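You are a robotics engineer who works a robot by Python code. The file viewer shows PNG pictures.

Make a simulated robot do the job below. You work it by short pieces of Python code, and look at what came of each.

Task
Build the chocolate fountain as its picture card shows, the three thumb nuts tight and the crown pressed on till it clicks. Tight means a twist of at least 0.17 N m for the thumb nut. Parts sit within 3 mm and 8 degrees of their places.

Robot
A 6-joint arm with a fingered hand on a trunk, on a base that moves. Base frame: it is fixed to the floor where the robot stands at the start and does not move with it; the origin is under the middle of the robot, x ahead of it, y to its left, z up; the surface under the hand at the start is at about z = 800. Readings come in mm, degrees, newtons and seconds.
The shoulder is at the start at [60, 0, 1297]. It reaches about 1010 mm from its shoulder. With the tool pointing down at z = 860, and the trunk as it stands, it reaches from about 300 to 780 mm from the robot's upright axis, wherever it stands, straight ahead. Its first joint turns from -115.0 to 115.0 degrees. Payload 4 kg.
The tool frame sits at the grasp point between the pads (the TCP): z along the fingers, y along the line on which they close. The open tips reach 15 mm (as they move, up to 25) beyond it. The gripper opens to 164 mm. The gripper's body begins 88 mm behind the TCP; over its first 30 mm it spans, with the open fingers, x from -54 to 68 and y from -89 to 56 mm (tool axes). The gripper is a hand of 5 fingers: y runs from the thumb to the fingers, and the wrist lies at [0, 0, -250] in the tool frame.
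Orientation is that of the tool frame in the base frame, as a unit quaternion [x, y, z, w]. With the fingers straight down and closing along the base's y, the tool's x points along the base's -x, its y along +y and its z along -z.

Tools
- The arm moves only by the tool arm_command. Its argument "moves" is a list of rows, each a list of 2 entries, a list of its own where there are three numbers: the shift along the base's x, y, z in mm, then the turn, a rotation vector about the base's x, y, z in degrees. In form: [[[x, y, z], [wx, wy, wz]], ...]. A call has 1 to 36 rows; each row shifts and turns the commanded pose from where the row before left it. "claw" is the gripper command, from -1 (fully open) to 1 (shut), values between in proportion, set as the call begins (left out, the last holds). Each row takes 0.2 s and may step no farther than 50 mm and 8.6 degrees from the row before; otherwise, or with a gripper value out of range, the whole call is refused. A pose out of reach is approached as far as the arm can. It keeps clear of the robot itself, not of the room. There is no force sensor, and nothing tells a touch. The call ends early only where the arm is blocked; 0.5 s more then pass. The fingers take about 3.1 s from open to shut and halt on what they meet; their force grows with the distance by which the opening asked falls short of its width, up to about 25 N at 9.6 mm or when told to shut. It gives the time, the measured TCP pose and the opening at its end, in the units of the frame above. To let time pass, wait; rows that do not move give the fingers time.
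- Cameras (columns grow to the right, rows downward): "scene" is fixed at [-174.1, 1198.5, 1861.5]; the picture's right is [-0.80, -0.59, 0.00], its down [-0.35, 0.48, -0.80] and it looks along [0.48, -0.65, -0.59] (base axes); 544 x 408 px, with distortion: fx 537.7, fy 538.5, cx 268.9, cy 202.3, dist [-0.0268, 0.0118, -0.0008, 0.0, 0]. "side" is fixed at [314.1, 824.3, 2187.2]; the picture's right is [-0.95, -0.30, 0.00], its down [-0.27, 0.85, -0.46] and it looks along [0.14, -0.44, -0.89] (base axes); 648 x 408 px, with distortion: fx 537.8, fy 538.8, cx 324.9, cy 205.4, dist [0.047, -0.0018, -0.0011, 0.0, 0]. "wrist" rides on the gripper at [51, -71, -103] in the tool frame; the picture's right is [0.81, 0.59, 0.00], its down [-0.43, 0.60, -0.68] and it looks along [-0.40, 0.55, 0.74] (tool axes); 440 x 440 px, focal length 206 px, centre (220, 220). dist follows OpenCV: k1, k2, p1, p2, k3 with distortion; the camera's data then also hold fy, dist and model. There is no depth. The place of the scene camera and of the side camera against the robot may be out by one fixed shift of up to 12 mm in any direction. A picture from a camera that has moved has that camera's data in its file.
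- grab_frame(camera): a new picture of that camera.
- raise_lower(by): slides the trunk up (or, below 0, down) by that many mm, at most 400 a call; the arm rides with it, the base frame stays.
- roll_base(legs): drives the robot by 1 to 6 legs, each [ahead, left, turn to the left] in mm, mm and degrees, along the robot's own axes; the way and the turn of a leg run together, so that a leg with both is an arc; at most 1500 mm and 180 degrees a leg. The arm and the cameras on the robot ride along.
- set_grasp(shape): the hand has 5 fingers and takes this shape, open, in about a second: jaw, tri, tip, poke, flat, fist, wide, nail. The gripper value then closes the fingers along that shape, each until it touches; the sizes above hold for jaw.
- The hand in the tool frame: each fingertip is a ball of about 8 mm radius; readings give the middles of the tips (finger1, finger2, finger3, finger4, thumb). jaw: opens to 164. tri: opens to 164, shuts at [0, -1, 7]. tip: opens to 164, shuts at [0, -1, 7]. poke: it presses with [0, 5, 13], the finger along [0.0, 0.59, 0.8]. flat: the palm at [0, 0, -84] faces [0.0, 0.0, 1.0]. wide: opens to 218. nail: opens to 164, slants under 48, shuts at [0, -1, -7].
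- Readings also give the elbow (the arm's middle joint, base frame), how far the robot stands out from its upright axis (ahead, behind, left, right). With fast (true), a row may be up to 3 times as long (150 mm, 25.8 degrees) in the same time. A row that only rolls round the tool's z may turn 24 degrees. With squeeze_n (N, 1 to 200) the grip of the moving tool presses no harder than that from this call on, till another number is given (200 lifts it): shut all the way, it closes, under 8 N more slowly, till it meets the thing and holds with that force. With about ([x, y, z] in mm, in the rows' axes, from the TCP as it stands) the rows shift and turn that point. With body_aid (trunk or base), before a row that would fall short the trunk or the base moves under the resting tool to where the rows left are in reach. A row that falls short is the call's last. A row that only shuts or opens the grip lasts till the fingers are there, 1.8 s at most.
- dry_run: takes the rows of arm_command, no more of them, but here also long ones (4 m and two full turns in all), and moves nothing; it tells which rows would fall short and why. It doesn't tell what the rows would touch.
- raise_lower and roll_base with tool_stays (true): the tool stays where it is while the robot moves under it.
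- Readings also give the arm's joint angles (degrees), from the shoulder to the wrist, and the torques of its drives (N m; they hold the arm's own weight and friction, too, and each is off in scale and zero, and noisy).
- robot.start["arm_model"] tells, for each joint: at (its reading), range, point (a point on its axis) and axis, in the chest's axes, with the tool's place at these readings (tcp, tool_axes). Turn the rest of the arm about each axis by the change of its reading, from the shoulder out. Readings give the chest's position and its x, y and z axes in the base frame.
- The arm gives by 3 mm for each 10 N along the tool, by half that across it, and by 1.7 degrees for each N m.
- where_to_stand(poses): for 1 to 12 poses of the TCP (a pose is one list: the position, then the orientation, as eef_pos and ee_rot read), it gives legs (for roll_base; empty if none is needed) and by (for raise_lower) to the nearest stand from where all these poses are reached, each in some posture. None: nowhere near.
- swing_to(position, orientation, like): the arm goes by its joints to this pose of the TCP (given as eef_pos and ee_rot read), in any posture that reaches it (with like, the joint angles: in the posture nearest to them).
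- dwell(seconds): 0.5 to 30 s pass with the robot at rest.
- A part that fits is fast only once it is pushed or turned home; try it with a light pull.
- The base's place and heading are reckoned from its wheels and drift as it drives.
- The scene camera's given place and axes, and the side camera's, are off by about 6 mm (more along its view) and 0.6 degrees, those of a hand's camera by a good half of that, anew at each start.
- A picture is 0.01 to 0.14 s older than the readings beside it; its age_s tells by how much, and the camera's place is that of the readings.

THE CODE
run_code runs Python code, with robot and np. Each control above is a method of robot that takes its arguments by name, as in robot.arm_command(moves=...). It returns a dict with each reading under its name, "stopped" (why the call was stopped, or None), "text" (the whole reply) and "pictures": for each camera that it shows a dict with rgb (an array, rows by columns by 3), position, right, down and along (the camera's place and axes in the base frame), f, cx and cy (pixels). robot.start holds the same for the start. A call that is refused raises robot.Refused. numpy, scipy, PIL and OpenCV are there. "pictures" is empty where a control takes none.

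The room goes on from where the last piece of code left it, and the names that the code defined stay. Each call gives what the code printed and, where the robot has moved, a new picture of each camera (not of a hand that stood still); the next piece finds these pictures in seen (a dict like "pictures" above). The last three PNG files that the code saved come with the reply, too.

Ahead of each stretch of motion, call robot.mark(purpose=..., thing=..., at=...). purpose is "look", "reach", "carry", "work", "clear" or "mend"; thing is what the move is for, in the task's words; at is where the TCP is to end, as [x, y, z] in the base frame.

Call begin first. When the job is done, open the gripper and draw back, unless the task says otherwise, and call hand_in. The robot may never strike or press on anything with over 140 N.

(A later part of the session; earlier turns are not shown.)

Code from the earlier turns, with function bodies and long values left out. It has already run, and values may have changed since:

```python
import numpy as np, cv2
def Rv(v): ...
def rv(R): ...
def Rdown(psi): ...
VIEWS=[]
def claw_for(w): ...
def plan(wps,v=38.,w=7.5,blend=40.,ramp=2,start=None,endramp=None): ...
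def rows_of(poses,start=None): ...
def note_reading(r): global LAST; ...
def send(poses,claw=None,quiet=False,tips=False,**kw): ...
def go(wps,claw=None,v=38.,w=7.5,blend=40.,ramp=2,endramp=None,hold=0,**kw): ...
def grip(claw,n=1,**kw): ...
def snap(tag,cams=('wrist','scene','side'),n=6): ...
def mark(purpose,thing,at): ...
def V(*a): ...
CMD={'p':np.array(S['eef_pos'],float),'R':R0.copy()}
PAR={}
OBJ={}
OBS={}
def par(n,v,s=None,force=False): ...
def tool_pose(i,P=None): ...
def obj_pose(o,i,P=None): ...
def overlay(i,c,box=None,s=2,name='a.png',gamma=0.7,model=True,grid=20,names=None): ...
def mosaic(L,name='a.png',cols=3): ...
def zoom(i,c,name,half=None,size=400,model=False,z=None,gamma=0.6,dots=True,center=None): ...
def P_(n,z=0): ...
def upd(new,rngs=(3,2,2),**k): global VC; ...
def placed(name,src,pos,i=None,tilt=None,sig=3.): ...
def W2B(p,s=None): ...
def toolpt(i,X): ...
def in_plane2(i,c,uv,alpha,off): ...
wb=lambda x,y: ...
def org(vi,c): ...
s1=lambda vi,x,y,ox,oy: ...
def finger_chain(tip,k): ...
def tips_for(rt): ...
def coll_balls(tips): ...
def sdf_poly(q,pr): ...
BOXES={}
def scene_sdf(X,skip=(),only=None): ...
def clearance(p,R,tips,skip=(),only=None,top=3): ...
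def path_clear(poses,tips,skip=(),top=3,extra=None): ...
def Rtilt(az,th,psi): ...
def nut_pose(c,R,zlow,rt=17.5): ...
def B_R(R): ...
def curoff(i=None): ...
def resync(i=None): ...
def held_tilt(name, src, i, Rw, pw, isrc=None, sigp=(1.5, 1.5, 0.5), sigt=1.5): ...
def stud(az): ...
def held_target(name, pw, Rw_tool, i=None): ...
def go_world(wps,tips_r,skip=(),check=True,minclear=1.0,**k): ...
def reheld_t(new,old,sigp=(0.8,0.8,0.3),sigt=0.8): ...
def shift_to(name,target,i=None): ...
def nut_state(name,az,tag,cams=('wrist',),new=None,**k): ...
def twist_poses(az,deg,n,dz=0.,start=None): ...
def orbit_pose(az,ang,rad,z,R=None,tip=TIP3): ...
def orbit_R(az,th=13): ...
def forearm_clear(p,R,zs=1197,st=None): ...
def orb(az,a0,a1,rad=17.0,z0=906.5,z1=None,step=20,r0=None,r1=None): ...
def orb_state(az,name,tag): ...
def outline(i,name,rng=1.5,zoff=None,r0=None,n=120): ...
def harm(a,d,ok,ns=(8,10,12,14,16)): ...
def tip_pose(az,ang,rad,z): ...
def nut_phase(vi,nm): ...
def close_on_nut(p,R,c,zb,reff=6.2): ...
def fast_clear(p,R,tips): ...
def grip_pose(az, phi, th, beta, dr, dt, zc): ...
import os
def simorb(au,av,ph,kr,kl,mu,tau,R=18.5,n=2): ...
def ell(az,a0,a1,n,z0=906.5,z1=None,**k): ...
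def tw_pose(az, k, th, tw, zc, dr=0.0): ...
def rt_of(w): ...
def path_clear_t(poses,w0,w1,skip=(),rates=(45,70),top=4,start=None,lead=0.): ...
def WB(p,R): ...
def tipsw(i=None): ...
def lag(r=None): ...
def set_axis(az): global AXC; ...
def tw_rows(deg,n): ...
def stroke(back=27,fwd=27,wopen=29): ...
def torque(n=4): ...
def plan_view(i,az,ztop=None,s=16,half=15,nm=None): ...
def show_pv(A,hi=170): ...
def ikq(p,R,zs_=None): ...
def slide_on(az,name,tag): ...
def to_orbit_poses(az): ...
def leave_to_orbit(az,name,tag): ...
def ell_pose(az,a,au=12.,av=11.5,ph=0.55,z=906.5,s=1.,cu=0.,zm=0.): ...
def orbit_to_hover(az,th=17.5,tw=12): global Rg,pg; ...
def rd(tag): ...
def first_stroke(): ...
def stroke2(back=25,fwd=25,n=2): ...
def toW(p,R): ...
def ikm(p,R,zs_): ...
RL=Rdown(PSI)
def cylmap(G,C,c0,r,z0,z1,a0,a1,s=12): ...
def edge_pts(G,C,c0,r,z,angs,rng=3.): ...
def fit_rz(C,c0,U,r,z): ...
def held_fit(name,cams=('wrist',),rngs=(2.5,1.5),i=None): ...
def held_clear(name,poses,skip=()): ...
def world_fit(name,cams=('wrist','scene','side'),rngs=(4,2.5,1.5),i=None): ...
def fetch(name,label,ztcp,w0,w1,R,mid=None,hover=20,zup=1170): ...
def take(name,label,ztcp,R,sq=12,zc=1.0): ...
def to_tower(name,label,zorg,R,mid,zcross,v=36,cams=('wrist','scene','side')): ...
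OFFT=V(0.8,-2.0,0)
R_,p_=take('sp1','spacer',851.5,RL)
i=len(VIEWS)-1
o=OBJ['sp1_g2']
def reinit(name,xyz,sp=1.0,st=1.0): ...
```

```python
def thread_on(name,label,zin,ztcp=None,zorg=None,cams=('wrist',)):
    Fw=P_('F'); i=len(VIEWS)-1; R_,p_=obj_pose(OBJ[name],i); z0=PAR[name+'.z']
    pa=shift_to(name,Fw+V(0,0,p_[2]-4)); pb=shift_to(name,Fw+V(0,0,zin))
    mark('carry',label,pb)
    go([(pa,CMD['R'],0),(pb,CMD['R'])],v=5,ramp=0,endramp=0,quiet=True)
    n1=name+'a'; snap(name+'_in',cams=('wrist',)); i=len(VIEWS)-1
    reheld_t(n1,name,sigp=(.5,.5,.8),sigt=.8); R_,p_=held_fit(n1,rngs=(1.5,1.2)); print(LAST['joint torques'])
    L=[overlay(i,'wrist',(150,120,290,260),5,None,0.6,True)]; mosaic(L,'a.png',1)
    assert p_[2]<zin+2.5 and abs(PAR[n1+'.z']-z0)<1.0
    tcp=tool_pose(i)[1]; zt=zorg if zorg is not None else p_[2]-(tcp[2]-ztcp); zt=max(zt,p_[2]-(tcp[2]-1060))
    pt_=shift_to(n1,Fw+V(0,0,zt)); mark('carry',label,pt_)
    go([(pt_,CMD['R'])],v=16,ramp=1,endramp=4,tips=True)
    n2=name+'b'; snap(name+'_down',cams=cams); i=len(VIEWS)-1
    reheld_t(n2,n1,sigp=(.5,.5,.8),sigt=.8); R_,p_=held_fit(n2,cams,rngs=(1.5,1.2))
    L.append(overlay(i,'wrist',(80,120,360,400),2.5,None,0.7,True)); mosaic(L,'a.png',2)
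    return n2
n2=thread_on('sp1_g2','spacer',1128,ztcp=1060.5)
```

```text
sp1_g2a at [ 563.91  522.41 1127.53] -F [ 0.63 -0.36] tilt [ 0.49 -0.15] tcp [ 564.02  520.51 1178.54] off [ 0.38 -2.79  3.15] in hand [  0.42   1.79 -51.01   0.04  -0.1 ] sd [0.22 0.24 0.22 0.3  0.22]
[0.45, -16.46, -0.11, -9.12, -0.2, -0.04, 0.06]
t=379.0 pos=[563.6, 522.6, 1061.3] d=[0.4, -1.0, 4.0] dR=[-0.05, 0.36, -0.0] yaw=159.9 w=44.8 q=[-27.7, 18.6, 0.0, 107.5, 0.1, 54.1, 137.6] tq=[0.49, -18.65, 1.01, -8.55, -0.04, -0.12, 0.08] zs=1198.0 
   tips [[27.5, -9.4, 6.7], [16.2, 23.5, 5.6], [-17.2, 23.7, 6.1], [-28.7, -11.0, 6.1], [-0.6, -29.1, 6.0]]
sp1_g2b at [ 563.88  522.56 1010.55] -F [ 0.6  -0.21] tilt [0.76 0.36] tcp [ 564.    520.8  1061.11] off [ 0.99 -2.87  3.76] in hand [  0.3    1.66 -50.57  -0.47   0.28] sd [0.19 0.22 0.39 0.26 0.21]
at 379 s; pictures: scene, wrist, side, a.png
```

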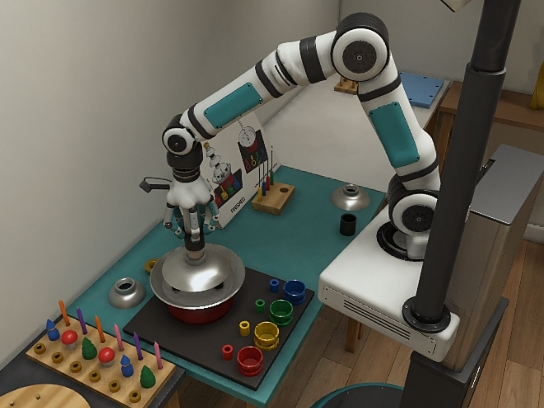

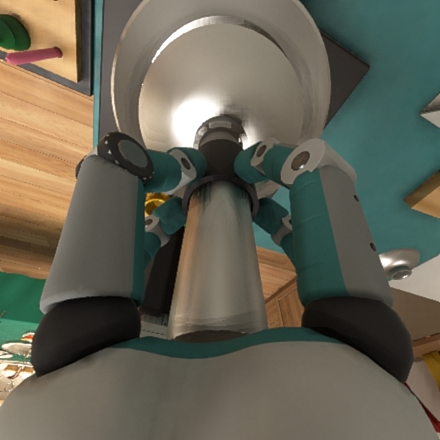

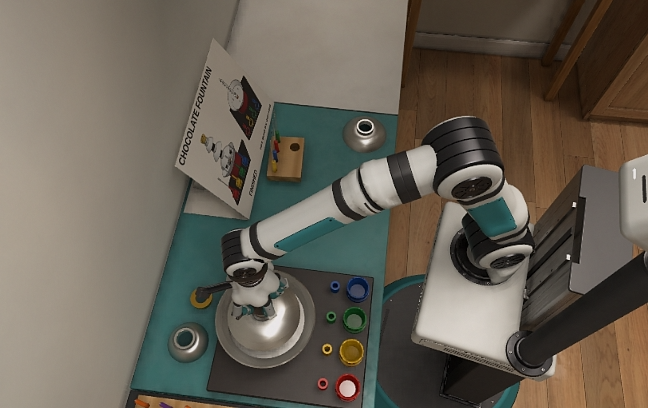

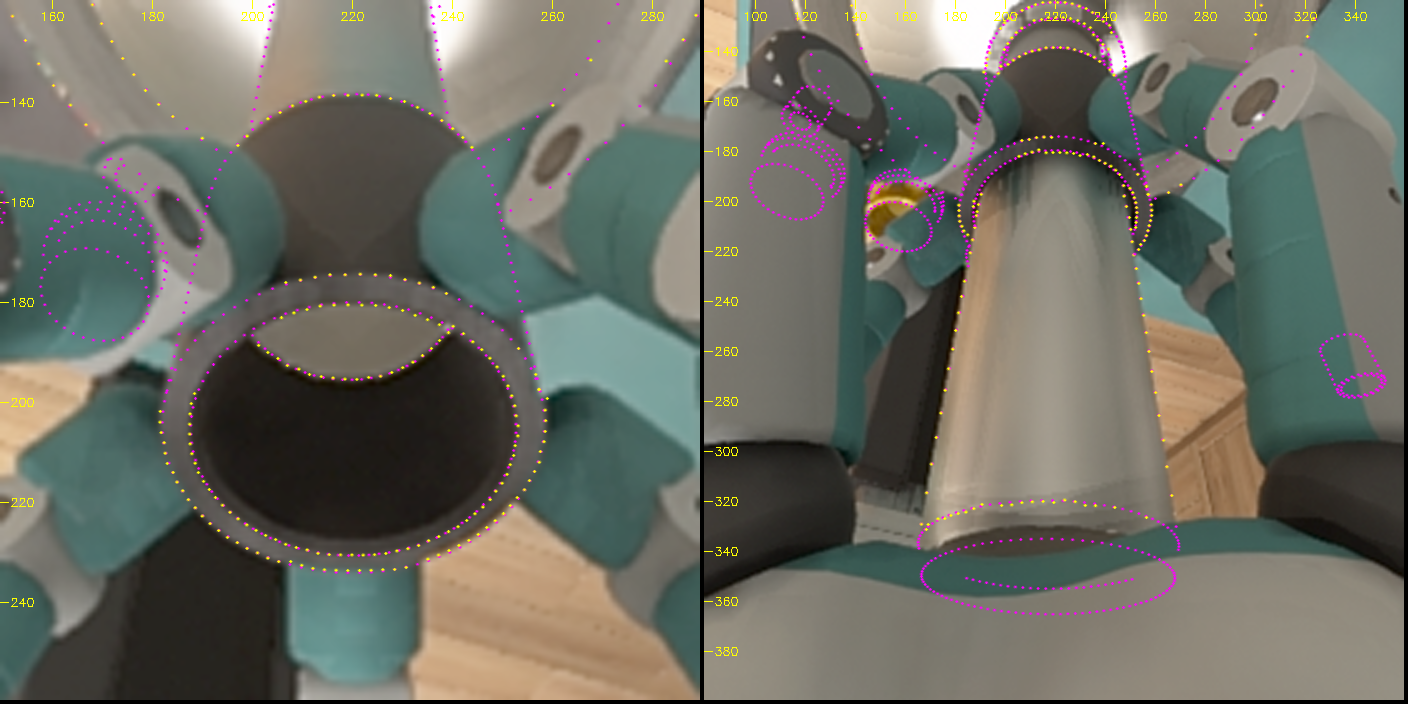

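```python
def let_go(held_,name,label,zexp,w):
    mark('clear',label,CMD['p'])
    grip(claw_for(w),1,tips=False)
    snap(name+'_done'); i=len(VIEWS)-1; Fw=P_('F')
    placed(name,held_,[Fw[0],Fw[1],zexp],tilt=0.7,sig=1.5)
    R_,p_=world_fit(name,rngs=(2.5,1.5))
    mosaic([zoom(i,'wrist',name,90,size=600,model=True),zoom(i,'scene',name,45,size=600,model=True)],'b.png',2)
    return p_
p_=let_go(n2,'sp1_2','spacer',977.8,66)
assert abs(p_[2]-977.8)<1.5
fetch('tierM','medium tier',842.0,66,66,RL)
```

```text
t=380.3 pos=[563.1, 522.6, 1061.2] d=[-0.1, -1.0, 3.9] dR=[-0.05, 0.36, -0.0] yaw=159.9 w=67.3 q=[-27.7, 18.5, 0.0, 107.6, 0.1, 54.0, 137.6] tq=[0.79, -17.26, 0.13, -9.24, -0.04, -0.01, -0.04] zs=1198.0 
sp1_2 at [562.84 523.86 978.3 ] -F [-0.44  1.09] tilt [-0.2  -0.28] sd z 0.47 tcp [ 563.56  520.9  1061.07] off [ 0.55 -2.76  3.72]
25 [(11.5, 'tower2', 'f2dist', 0, 66), (12.0, 'tierM', 'f2dist', 24, 66), (24.9, 'aug2', 'f1dist', 2, 66), (28.9, 'sp1_2', 'f4dist', 0, 66), (49.2, 'table', 'f1dist', 24, 66), (78.2, 'tierL2', 'f1dist', 0, 66)]
t=386.4 pos=[492.0, -140.6, 867.0] d=[0.8, -1.2, 5.0] dR=[0.08, 0.45, -0.0] yaw=159.9 w=67.3 q=[49.0, 47.2, 0.0, 94.4, -0.3, 38.6, 61.2] tq=[0.36, -24.65, 0.5, -7.1, -0.05, -0.11, 0.05] zs=1198.8 
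   tips [[38.6, -13.7, 6.4], [24.3, 32.9, 6.5], [-23.8, 33.1, 6.0], [-38.8, -13.2, 7.3], [0.5, -40.2, 6.2]]
n 71800 median|r| 0.145 max step side.z 0.53
n 71803 median|r| 0.145 max step v130.z 0.11
tierM [ 492.71 -139.49  842.  ] err [ 1.42 -1.98  3.89] [-0.09  0.3   0.03] off [ 1.37 -1.94  3.89]
at 386 s; pictures: scene, wrist, side, b.png, a.png
```

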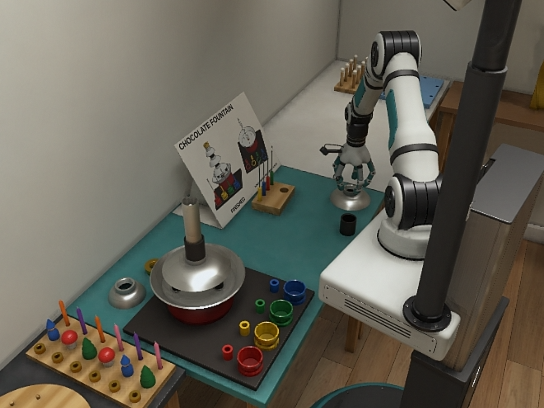

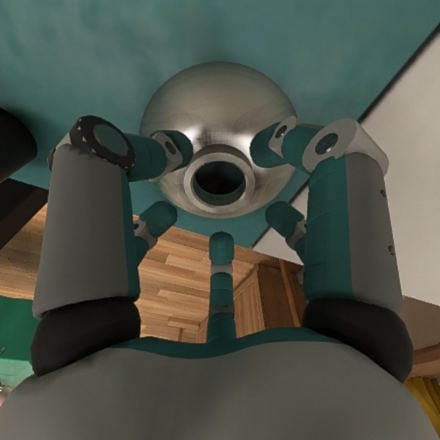

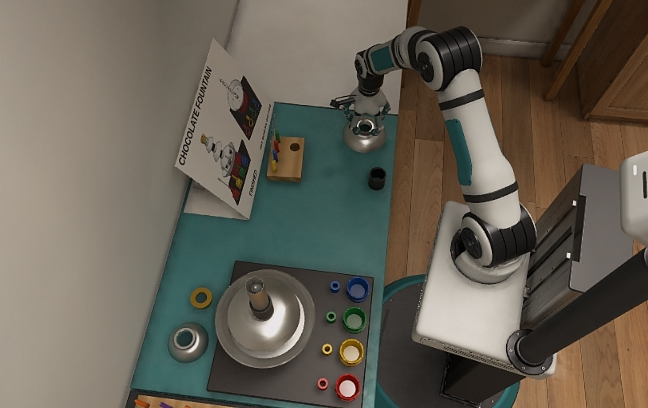

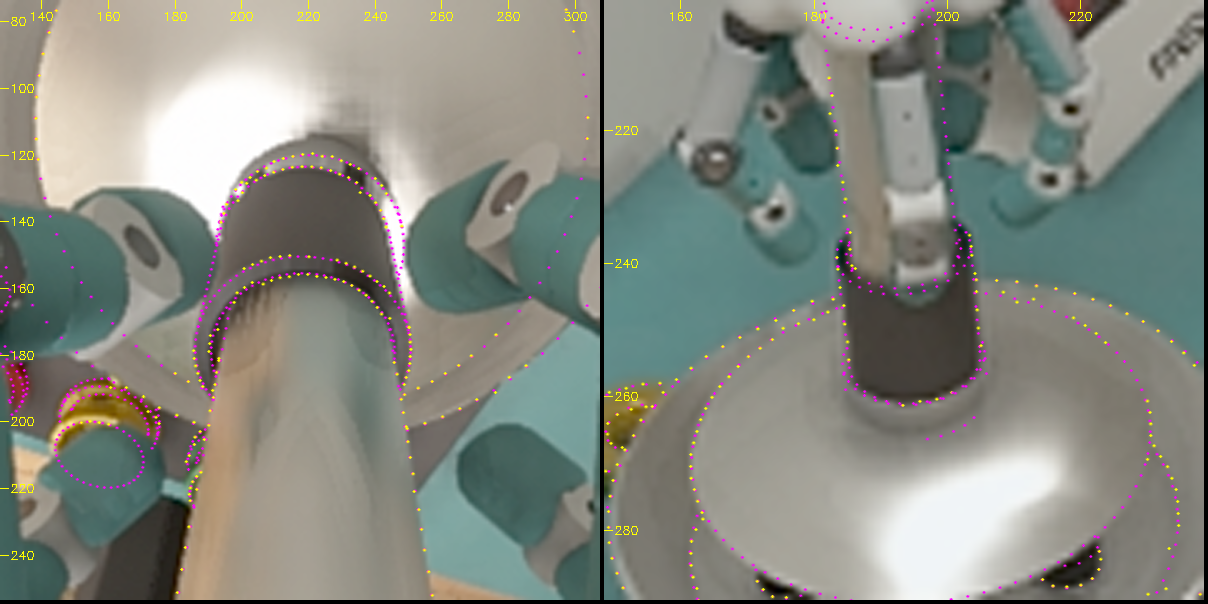

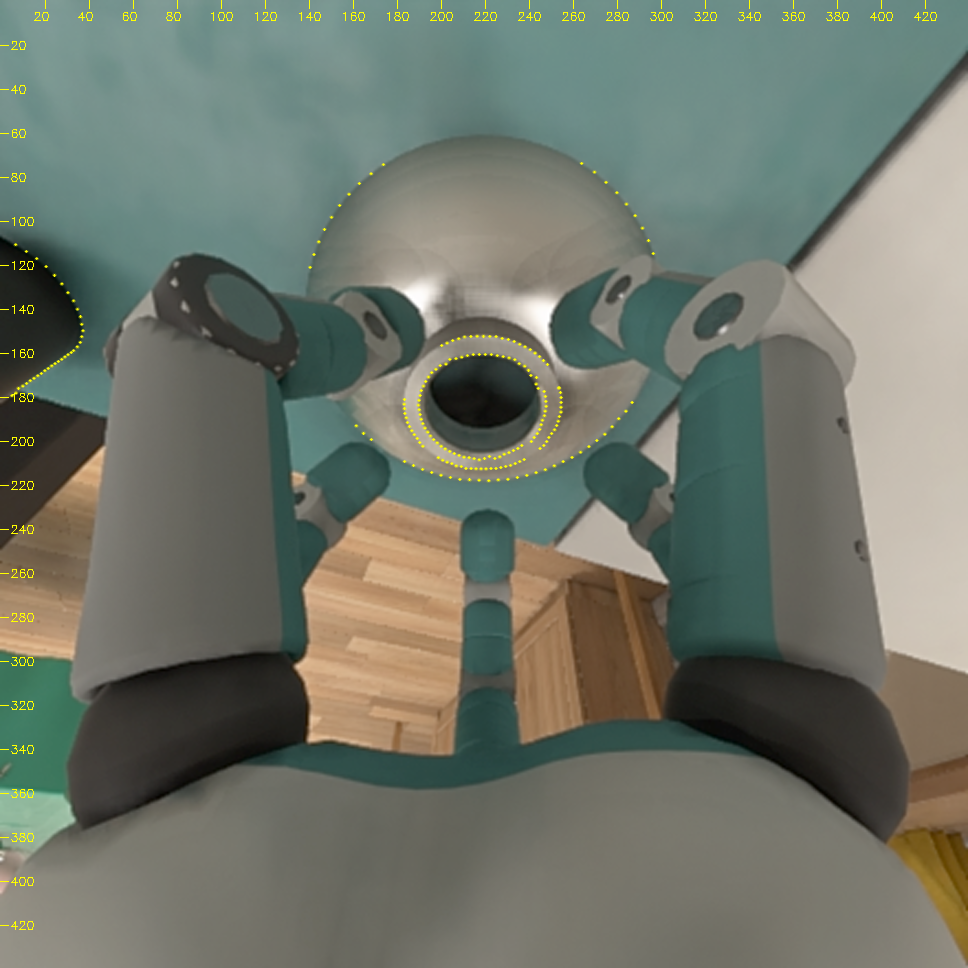

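```python
R_,p_=take('tierM','medium tier',842.3,RL,sq=15,zc=0.3)
assert np.hypot(*np.degrees(R_[:2,2]))<1.5 and 45<LAST['grip_width']<53 and PAR['tierM_g.z']>-45.6
OFFT=V(0.5,-2.3,0)
to_tower('tierM_g','medium tier',1118.5,RL,[],1208)
```

```text
n 72005 median|r| 0.145 max step v131.y 0.53
err [ 0.07 -0.71 -1.26]
t=389.0 pos=[490.4, -139.4, 840.6] d=[0.3, -1.6, 2.5] dR=[0.08, 0.45, 0.0] yaw=159.9 w=48.3 q=[49.0, 49.8, 0.0, 93.8, -0.3, 36.5, 61.1] tq=[1.24, -23.26, 0.51, -7.28, 0.17, -0.1, -0.08] zs=1198.8 
   tips [[29.3, -9.6, 5.7], [18.9, 26.6, 5.9], [-17.5, 25.3, 6.3], [-27.9, -8.8, 6.1], [0.7, -30.3, 5.6]]
tierM_g at [ 492.55 -139.87  797.64] -F [ -70.73 -662.64] tilt [0.08 0.2 ] tcp [ 492.34 -140.03  841.36] off [ 0.68 -2.08  3.25] in hand [  0.22   0.14 -43.72  -0.23   0.07] sd [0.14 0.14 0.18 0.22 0.21]
28 [(-0.3, 'table'), (11.6, 'table'), (32.2, 'table'), (57.9, 'table'), (55.0, 'sp2'), (55.5, 'sp2'), (66.3, 'sp2'), (83.1, 'sp2'), (101.4, 'sp2'), (110.1, 'fY'), (108.0, 'fY'), (108.7, 'fY'), (116.6, 'fY'), (131.4, 'fY'), (151.2, 'fY'), (174.7, 'fY'), (189.2, 'tierL2'), (184.4, 'tierL2'), (84.8, 'tower2'), (56.4, 'tower2'), (31.8, 'tower2'), (26.0, 'tower2'), (25.1, 'tower2'), (32.3, 'tower2'), (31.7, 'tower2'), (16.7, 'tower2'), (6.5, 'tower2'), (1.4, 'tower2')] [(9.2, 'tower2', 'f2dist', 27), (28.5, 'aug2', 'f1dist', 27), (34.3, 'table', 'f1dist', 0)]
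t=395.6 pos=[563.7, 524.6, 1165.5] d=[1.1, -0.3, 3.3] dR=[-0.05, 0.36, 0.01] yaw=159.9 w=47.5 q=[-28.0, 11.8, 0.0, 100.6, 0.1, 67.8, 137.9] tq=[0.76, -17.58, 0.51, -9.9, 0.1, -0.08, -0.04] zs=1198.1 
   tips [[29.3, -9.6, 5.7], [18.8, 25.3, 6.3], [-17.5, 25.3, 6.3], [-27.9, -8.8, 6.1], [0.7, -30.3, 5.6]]
tierM_g2 at [ 563.62  523.56 1122.33] -F [0.34 0.78] tilt [0.24 0.05] tcp [ 562.84  523.45 1166.21] off [ 0.48 -1.5   3.99] in hand [  0.77   0.37 -43.88   0.29   0.26] sd [0.13 0.13 0.16 0.19 0.19]
at 396 s; pictures: scene, wrist, side, a.png, b.png
```

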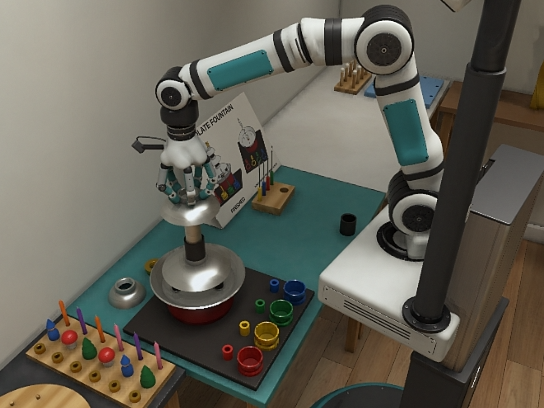

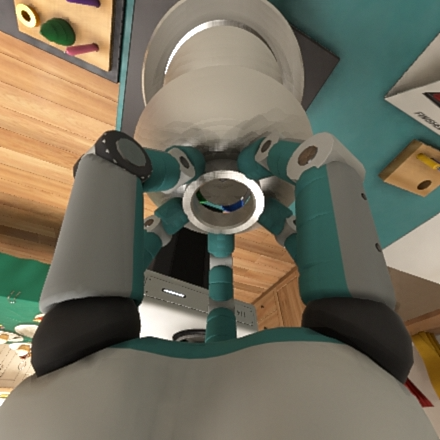

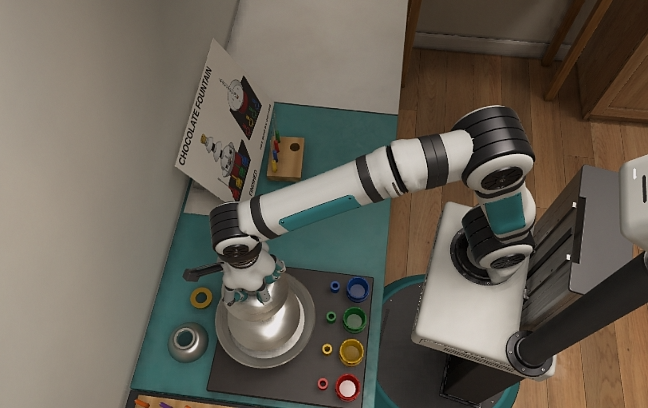

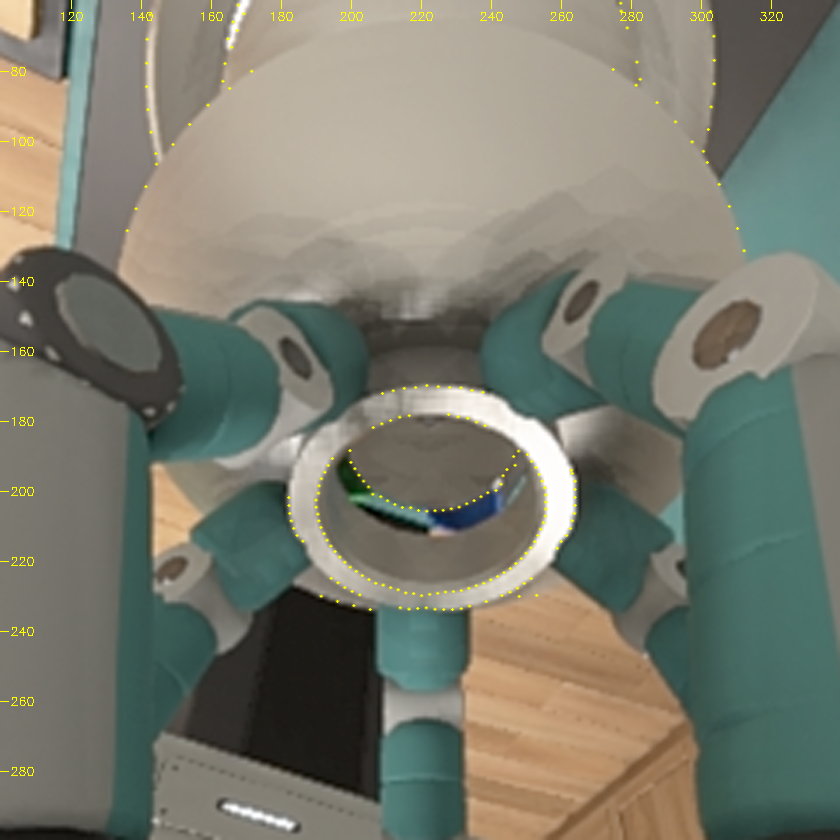

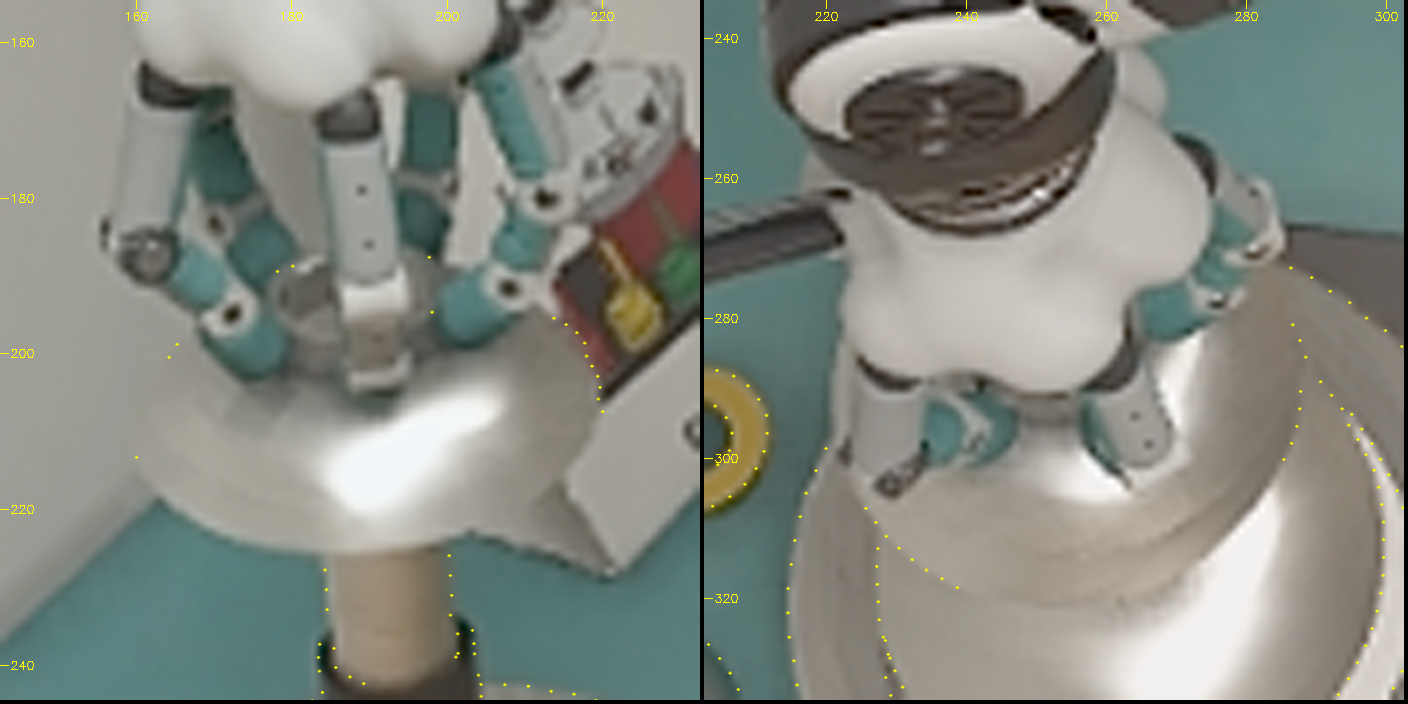

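```python
n2=thread_on('tierM_g2','medium tier',1104,ztcp=1060.0)
os.replace('a.png','c.png')
p_=let_go(n2,'tierM2','medium tier',1005.5,62)
assert abs(p_[2]-1005.5)<1.5
fetch('sp2','spacer',851.0,62,62,RL)
```

```text
tierM_g2a at [ 562.96  522.73 1104.11] -F [-0.32 -0.05] tilt [0.26 0.33] tcp [ 562.15  522.82 1147.92] off [ 0.12 -1.34  4.02] in hand [  0.97   0.06 -43.8   -0.13   0.06] sd [0.14 0.13 0.17 0.21 0.2 ]
[0.35, -17.54, 0.69, -9.68, -0.04, -0.1, 0.03]
t=398.9 pos=[563.2, 523.6, 1060.1] d=[0.6, -0.5, 4.1] dR=[-0.05, 0.36, 0.01] yaw=159.9 w=47.5 q=[-27.9, 18.6, 0.0, 107.8, 0.1, 53.8, 137.8] tq=[1.18, -18.74, 1.1, -9.05, 0.02, -0.08, -0.03] zs=1198.1 
   tips [[29.3, -9.6, 5.7], [18.8, 25.3, 6.3], [-17.3, 24.8, 6.2], [-27.9, -8.8, 6.1], [0.7, -30.3, 5.6]]
tierM_g2b at [ 563.48  522.1  1015.92] -F [ 0.19 -0.68] tilt [0.11 0.24] tcp [ 562.53  522.15 1059.89] off [ 0.18 -2.07  3.91] in hand [  1.14   0.06 -43.96  -0.09  -0.15] sd [0.12 0.11 0.3  0.22 0.22]
t=400.1 pos=[563.6, 524.3, 1059.6] d=[1.0, 0.2, 3.6] dR=[-0.05, 0.36, 0.01] yaw=159.9 w=62.2 q=[-28.0, 18.7, 0.0, 107.6, 0.1, 53.8, 137.8] tq=[0.88, -17.27, 0.54, -8.58, 0.0, -0.05, -0.01] zs=1198.1 
tierM2 at [ 563.9   522.82 1006.11] -F [0.62 0.04] tilt [ 0.03 -0.07] sd z 0.25 tcp [ 562.89  522.73 1059.81] off [ 0.54 -1.49  3.84]
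22 [(8.7, 'tower2', 'f2dist', 0, 62), (8.8, 'tierM2', 'f2dist', 0, 62), (11.6, 'sp2', 'f3dist', 21, 62), (22.2, 'aug2', 'f1dist', 2, 62), (26.3, 'sp1_2', 'f1dist', 0, 62), (58.2, 'table', 'f1dist', 21, 62)]
t=405.5 pos=[411.1, 19.7, 875.3] d=[0.8, 0.5, 4.3] dR=[0.06, 0.34, 0.01] yaw=159.9 w=62.4 q=[42.8, 29.6, 0.0, 128.3, -0.5, 22.1, 67.6] tq=[0.89, -17.59, 0.65, -4.77, 0.02, -0.09, -0.02] zs=1198.0 
   tips [[35.7, -11.4, 6.3], [23.4, 32.3, 5.8], [-22.7, 32.4, 5.5], [-36.8, -11.6, 7.0], [-0.5, -37.1, 6.2]]
n 75623 median|r| 0.144 max step v137.z 1.08
n 75625 median|r| 0.144 max step v137.z 0.38
sp2 [411.41  18.87 851.  ] err [ 0.63 -1.19  2.61] [-0.08  0.18  0.06] off [ 0.61 -1.19  2.61]
at 406 s; pictures: scene, wrist, side, c.png, b.png, a.png
```

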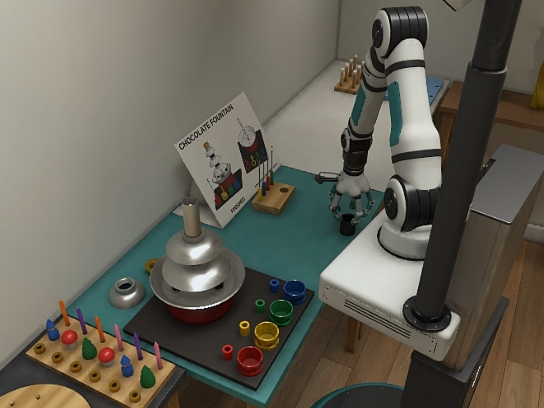

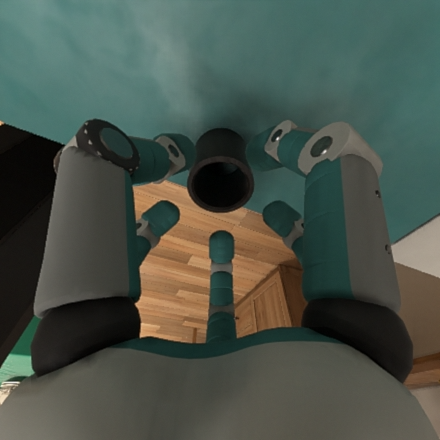

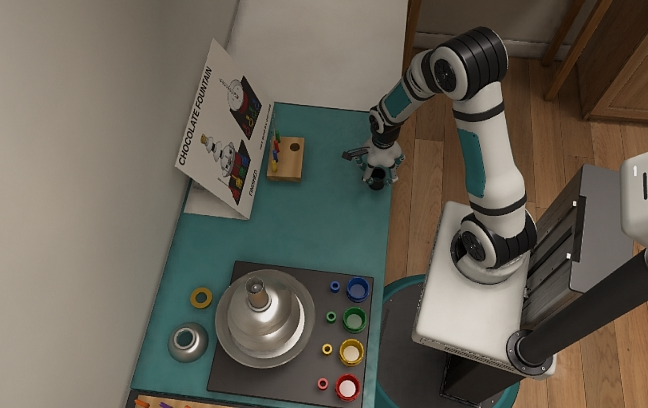

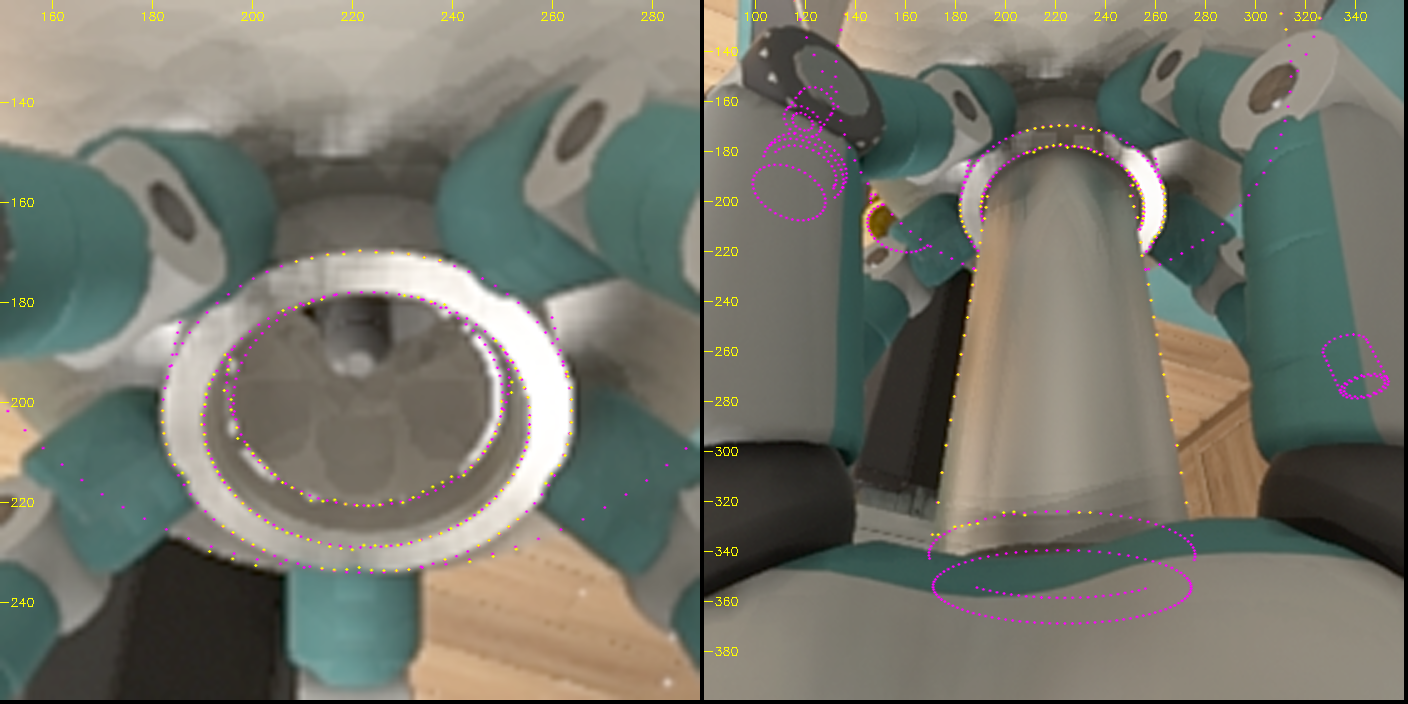

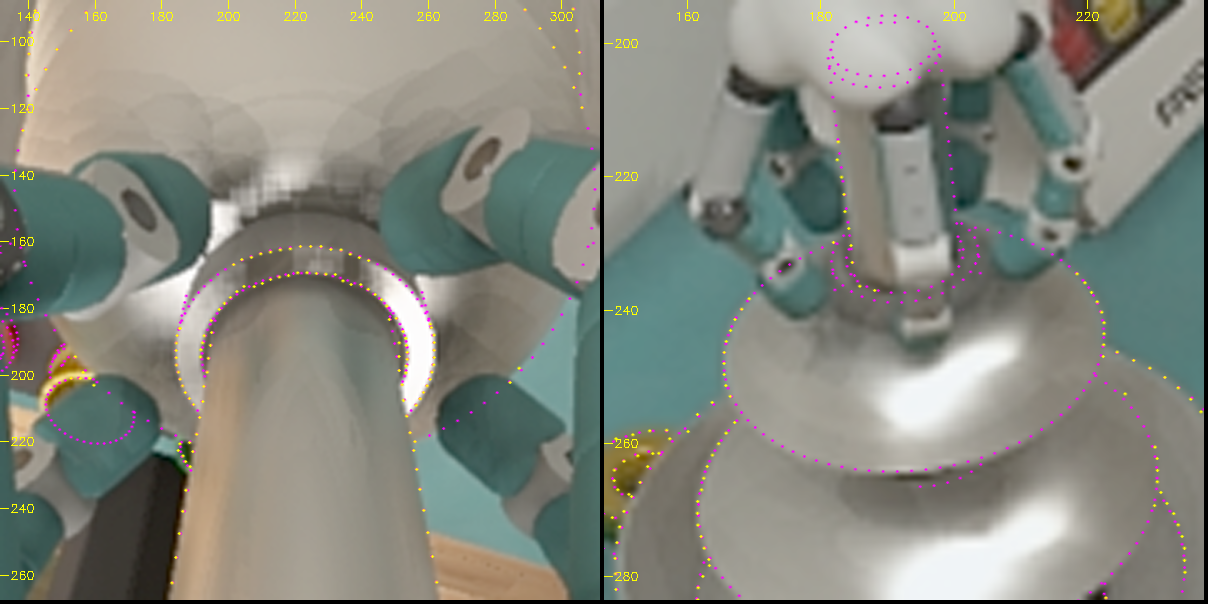

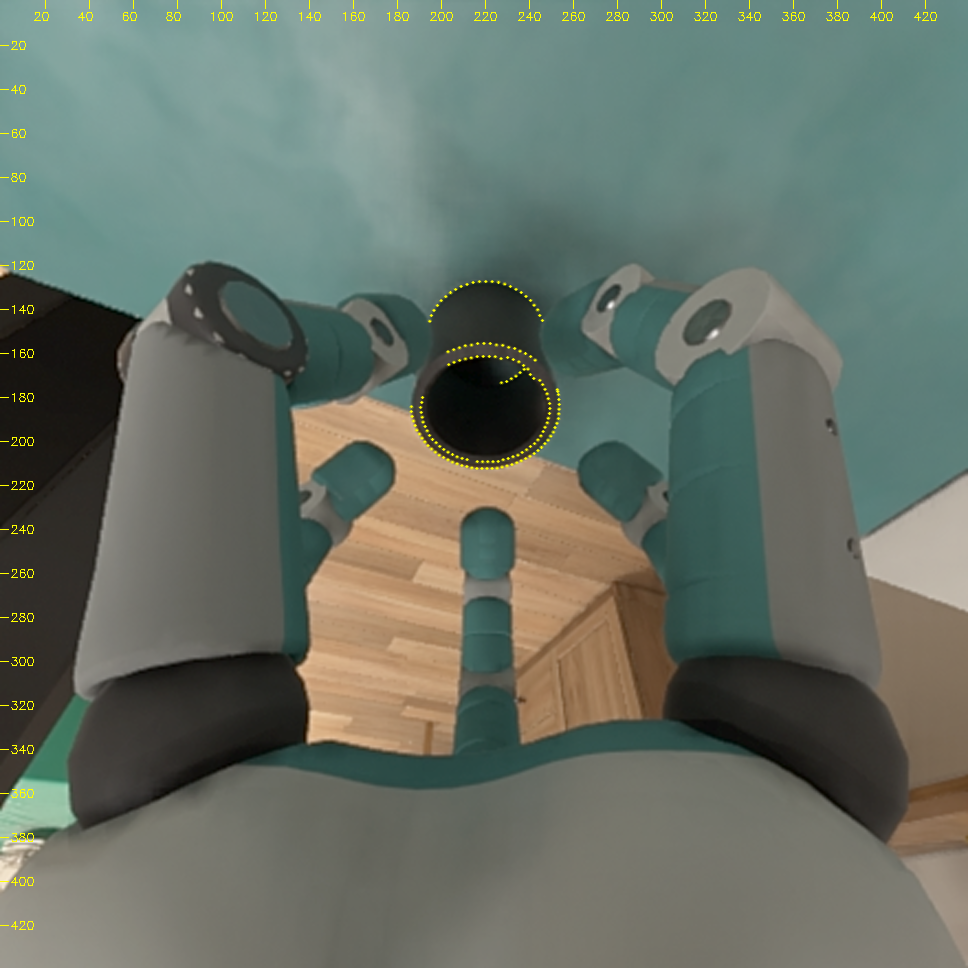

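```python
R_,p_=take('sp2','spacer',850.0,RL,sq=12,zc=0.3)
i=len(VIEWS)-1; overlay(i,'wrist',(170,125,270,245),7,'c.png',0.6,True)
assert 42<LAST['grip_width']<50
to_tower('sp2_g','spacer',1143,RL,[(V(485,200,1070),RL,100)],1218)
i=len(VIEWS)-1; overlay(i,'wrist',(170,125,270,245),7,'a.png',0.6,True)
```

```text
n 75809 median|r| 0.144 max step v138.z 0.92
err [-0.23 -1.04 -0.81]
t=407.9 pos=[410.1, 19.6, 850.0] d=[0.3, -0.5, 2.9] dR=[0.06, 0.34, 0.01] yaw=159.9 w=44.2 q=[42.9, 33.5, 0.0, 127.6, -0.6, 19.0, 67.6] tq=[0.68, -17.27, 0.78, -4.59, -0.1, -0.13, 0.05] zs=1198.0 
   tips [[29.1, -10.2, 5.8], [16.8, 24.1, 5.7], [-16.9, 24.3, 7.4], [-28.1, -8.9, 6.6], [0.0, -30.2, 5.9]]
sp2_g at [411.88  19.04 799.38] -F [-151.4  -503.74] tilt [-0.21  0.35] tcp [410.92  18.11 850.46] off [-0.01 -1.7   3.37] in hand [  0.96   0.93 -51.08  -0.35  -0.21] sd [0.26 0.27 0.25 0.34 0.28]
25 [(1.3, 'table'), (12.8, 'table'), (32.8, 'table'), (59.2, 'table'), (85.1, 'table'), (107.3, 'table'), (129.5, 'table'), (151.6, 'table'), (173.8, 'table'), (195.7, 'table'), (215.8, 'fY'), (225.7, 'fY'), (240.8, 'fY'), (199.9, 'basin'), (202.4, 'basin'), (154.1, 'tierM2'), (146.6, 'tierM2'), (81.1, 'tower2'), (51.8, 'tower2'), (31.0, 'tower2'), (26.9, 'tower2'), (25.5, 'tower2'), (16.6, 'tower2'), (6.9, 'tower2'), (2.1, 'tower2')] [(38.9, 'tower2', 'f2dist', 24), (42.9, 'table', 'f1dist', 0), (54.5, 'aug2', 'f1dist', 24)]
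t=413.9 pos=[562.3, 524.9, 1196.2] d=[0.5, 0.9, 2.1] dR=[-0.05, 0.36, 0.01] yaw=159.9 w=44.2 q=[-28.0, 10.4, 0.0, 97.8, 0.1, 72.0, 137.9] tq=[1.36, -16.33, 0.99, -9.75, -0.01, 0.04, -0.1] zs=1197.5 
   tips [[28.3, -10.3, 5.7], [16.8, 24.1, 5.7], [-16.6, 23.2, 5.6], [-25.9, -9.5, 6.2], [0.2, -28.8, 6.6]]
sp2_g2 at [ 562.99  523.59 1147.51] -F [-0.29  0.81] tilt [0.32 0.29] tcp [ 561.68  522.59 1197.38] off [ 0.07 -1.51  3.31] in hand [  1.03   1.36 -49.87   0.11   0.65] sd [0.22 0.24 0.2  0.3  0.23]
at 414 s; pictures: scene, wrist, side, c.png, b.png, a.png
```

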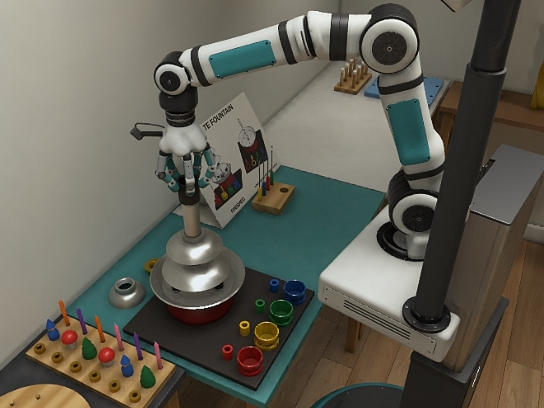

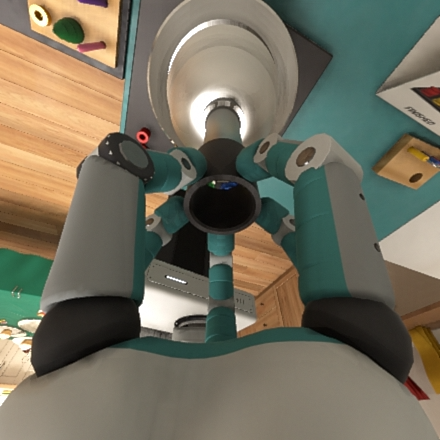

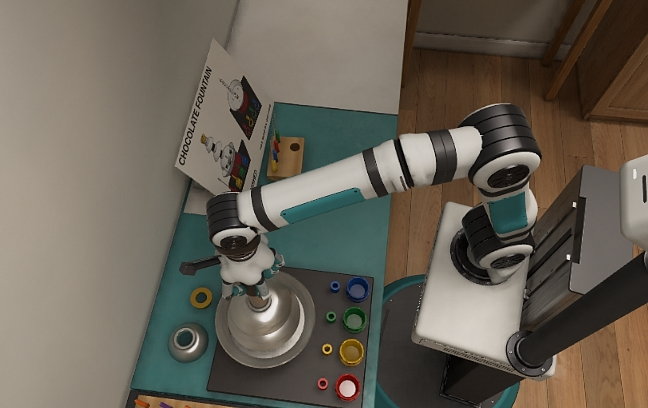

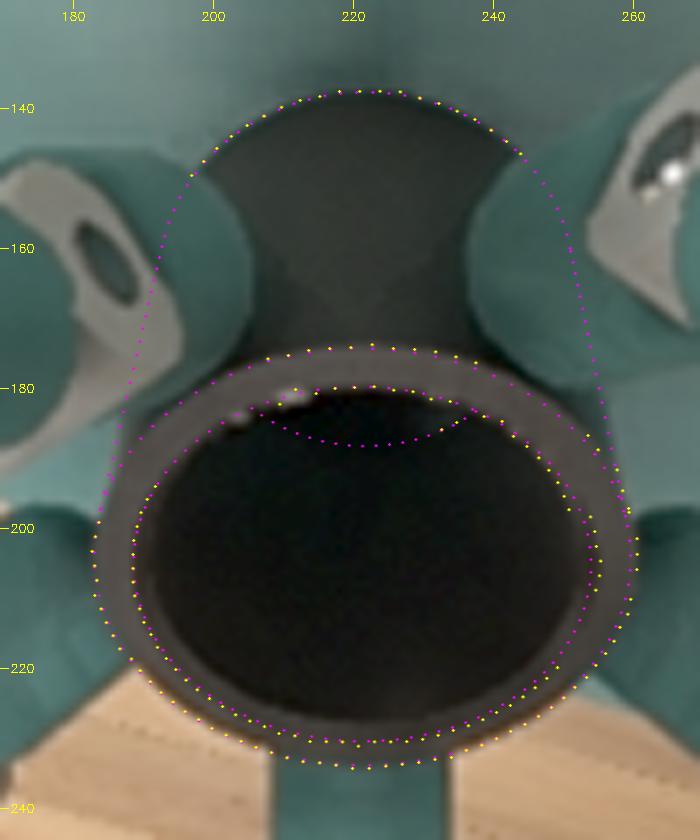

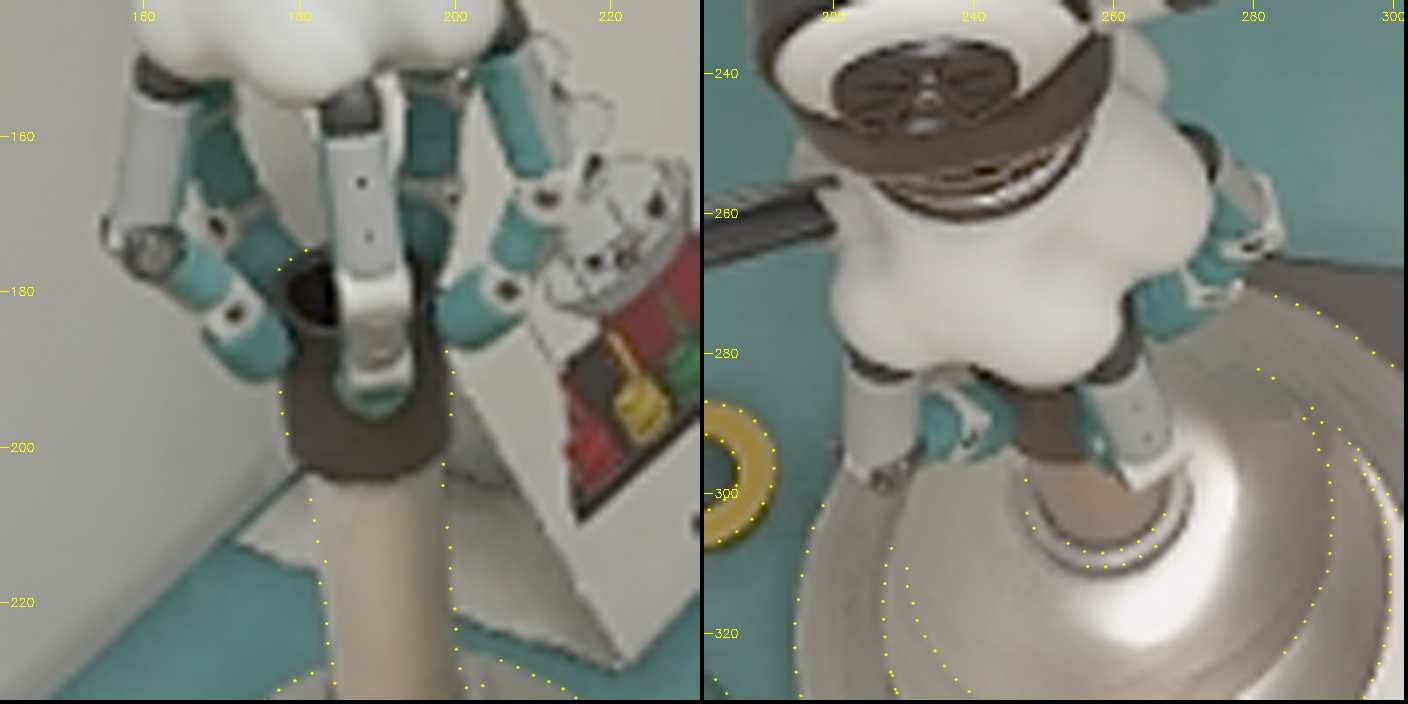

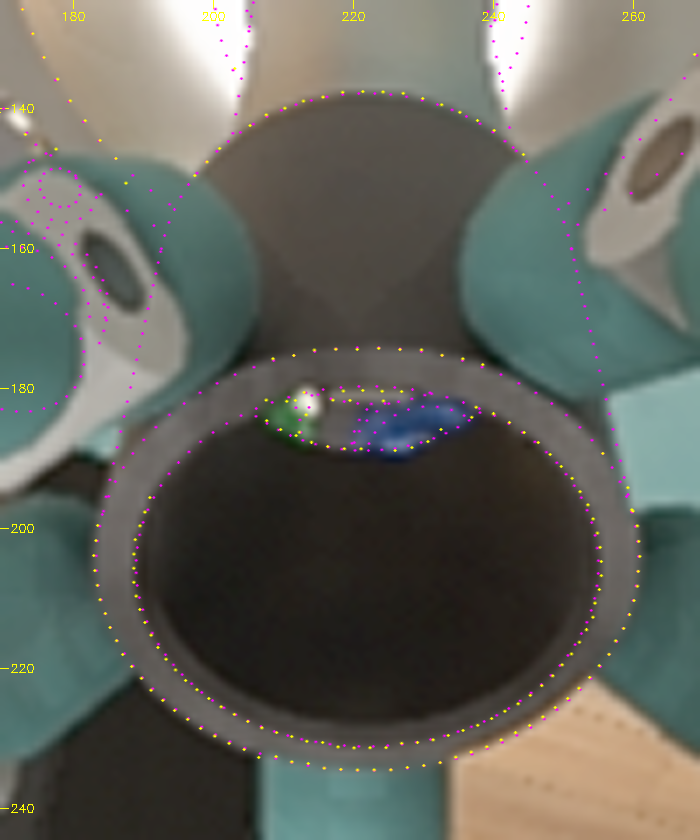

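```python
n2=thread_on('sp2_g2','spacer',1128,zorg=1050.0)
os.replace('a.png','c.png')
p_=let_go(n2,'sp2_2','spacer',1048.3,66)
assert abs(p_[2]-1048.3)<1.8
RS=Rdown(-128)
print(clearance(P_('tierS',841),RS,41.,top=4),clearance(P_('crown',818),RS,42.,top=4), forearm_clear(P_('tierS',841),RS),forearm_clear(P_('crown',818),RS))
```

```text
sp2_g2a at [ 563.71  522.52 1128.26] -F [ 0.43 -0.27] tilt [ 0.37 -0.2 ] tcp [ 562.21  521.12 1177.87] off [ 0.31 -2.17  3.3 ] in hand [  1.83   1.62 -49.58   0.46  -0.01] sd [0.23 0.22 0.22 0.28 0.23]
[1.58, -16.51, 0.81, -9.75, -0.19, -0.08, -0.08]
t=417.0 pos=[562.4, 523.8, 1099.3] d=[0.7, 0.3, 3.0] dR=[-0.05, 0.36, 0.01] yaw=159.9 w=44.1 q=[-27.9, 15.6, 0.0, 105.7, 0.1, 58.9, 137.7] tq=[0.56, -17.02, 0.71, -8.95, -0.2, -0.05, 0.05] zs=1197.5 
   tips [[28.3, -10.3, 5.7], [17.6, 24.1, 6.5], [-16.6, 23.2, 5.6], [-26.7, -9.3, 7.0], [0.2, -28.8, 6.6]]
sp2_g2b at [ 564.2   522.86 1050.22] -F [0.92 0.08] tilt [0.2  0.21] tcp [ 562.29  521.65 1099.58] off [ 0.82 -1.91  3.28] in hand [  2.26   1.08 -49.35  -0.37  -0.22] sd [0.19 0.2  0.33 0.24 0.21]
t=418.4 pos=[561.5, 522.2, 1099.0] d=[-0.2, -1.3, 2.7] dR=[-0.05, 0.36, 0.01] yaw=159.9 w=65.9 q=[-27.8, 15.5, 0.0, 105.8, 0.1, 58.9, 137.7] tq=[0.9, -17.39, 0.58, -8.84, -0.1, -0.03, -0.07] zs=1197.5 
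sp2_2 at [ 563.69  522.51 1049.38] -F [ 0.41 -0.27] tilt [-0.06  0.02] sd z 0.36 tcp [ 562.28  520.81 1099.9 ] off [ 0.81 -2.75  3.6 ]
[(6.0, 'tierS', 'f1dist'), (26.1, 'basin', 'f4prox'), (28.2, 'table', 'f1dist'), (34.4, 'crown', 'f3mid')] [(5.1, 'crown', 'f3dist'), (5.2, 'table', 'f1dist'), (10.9, 'board', 'f4mid'), (18.3, 'tierS', 'f1dist')] -6.5 19.6
at 418 s; pictures: scene, wrist, side, c.png, b.png
```

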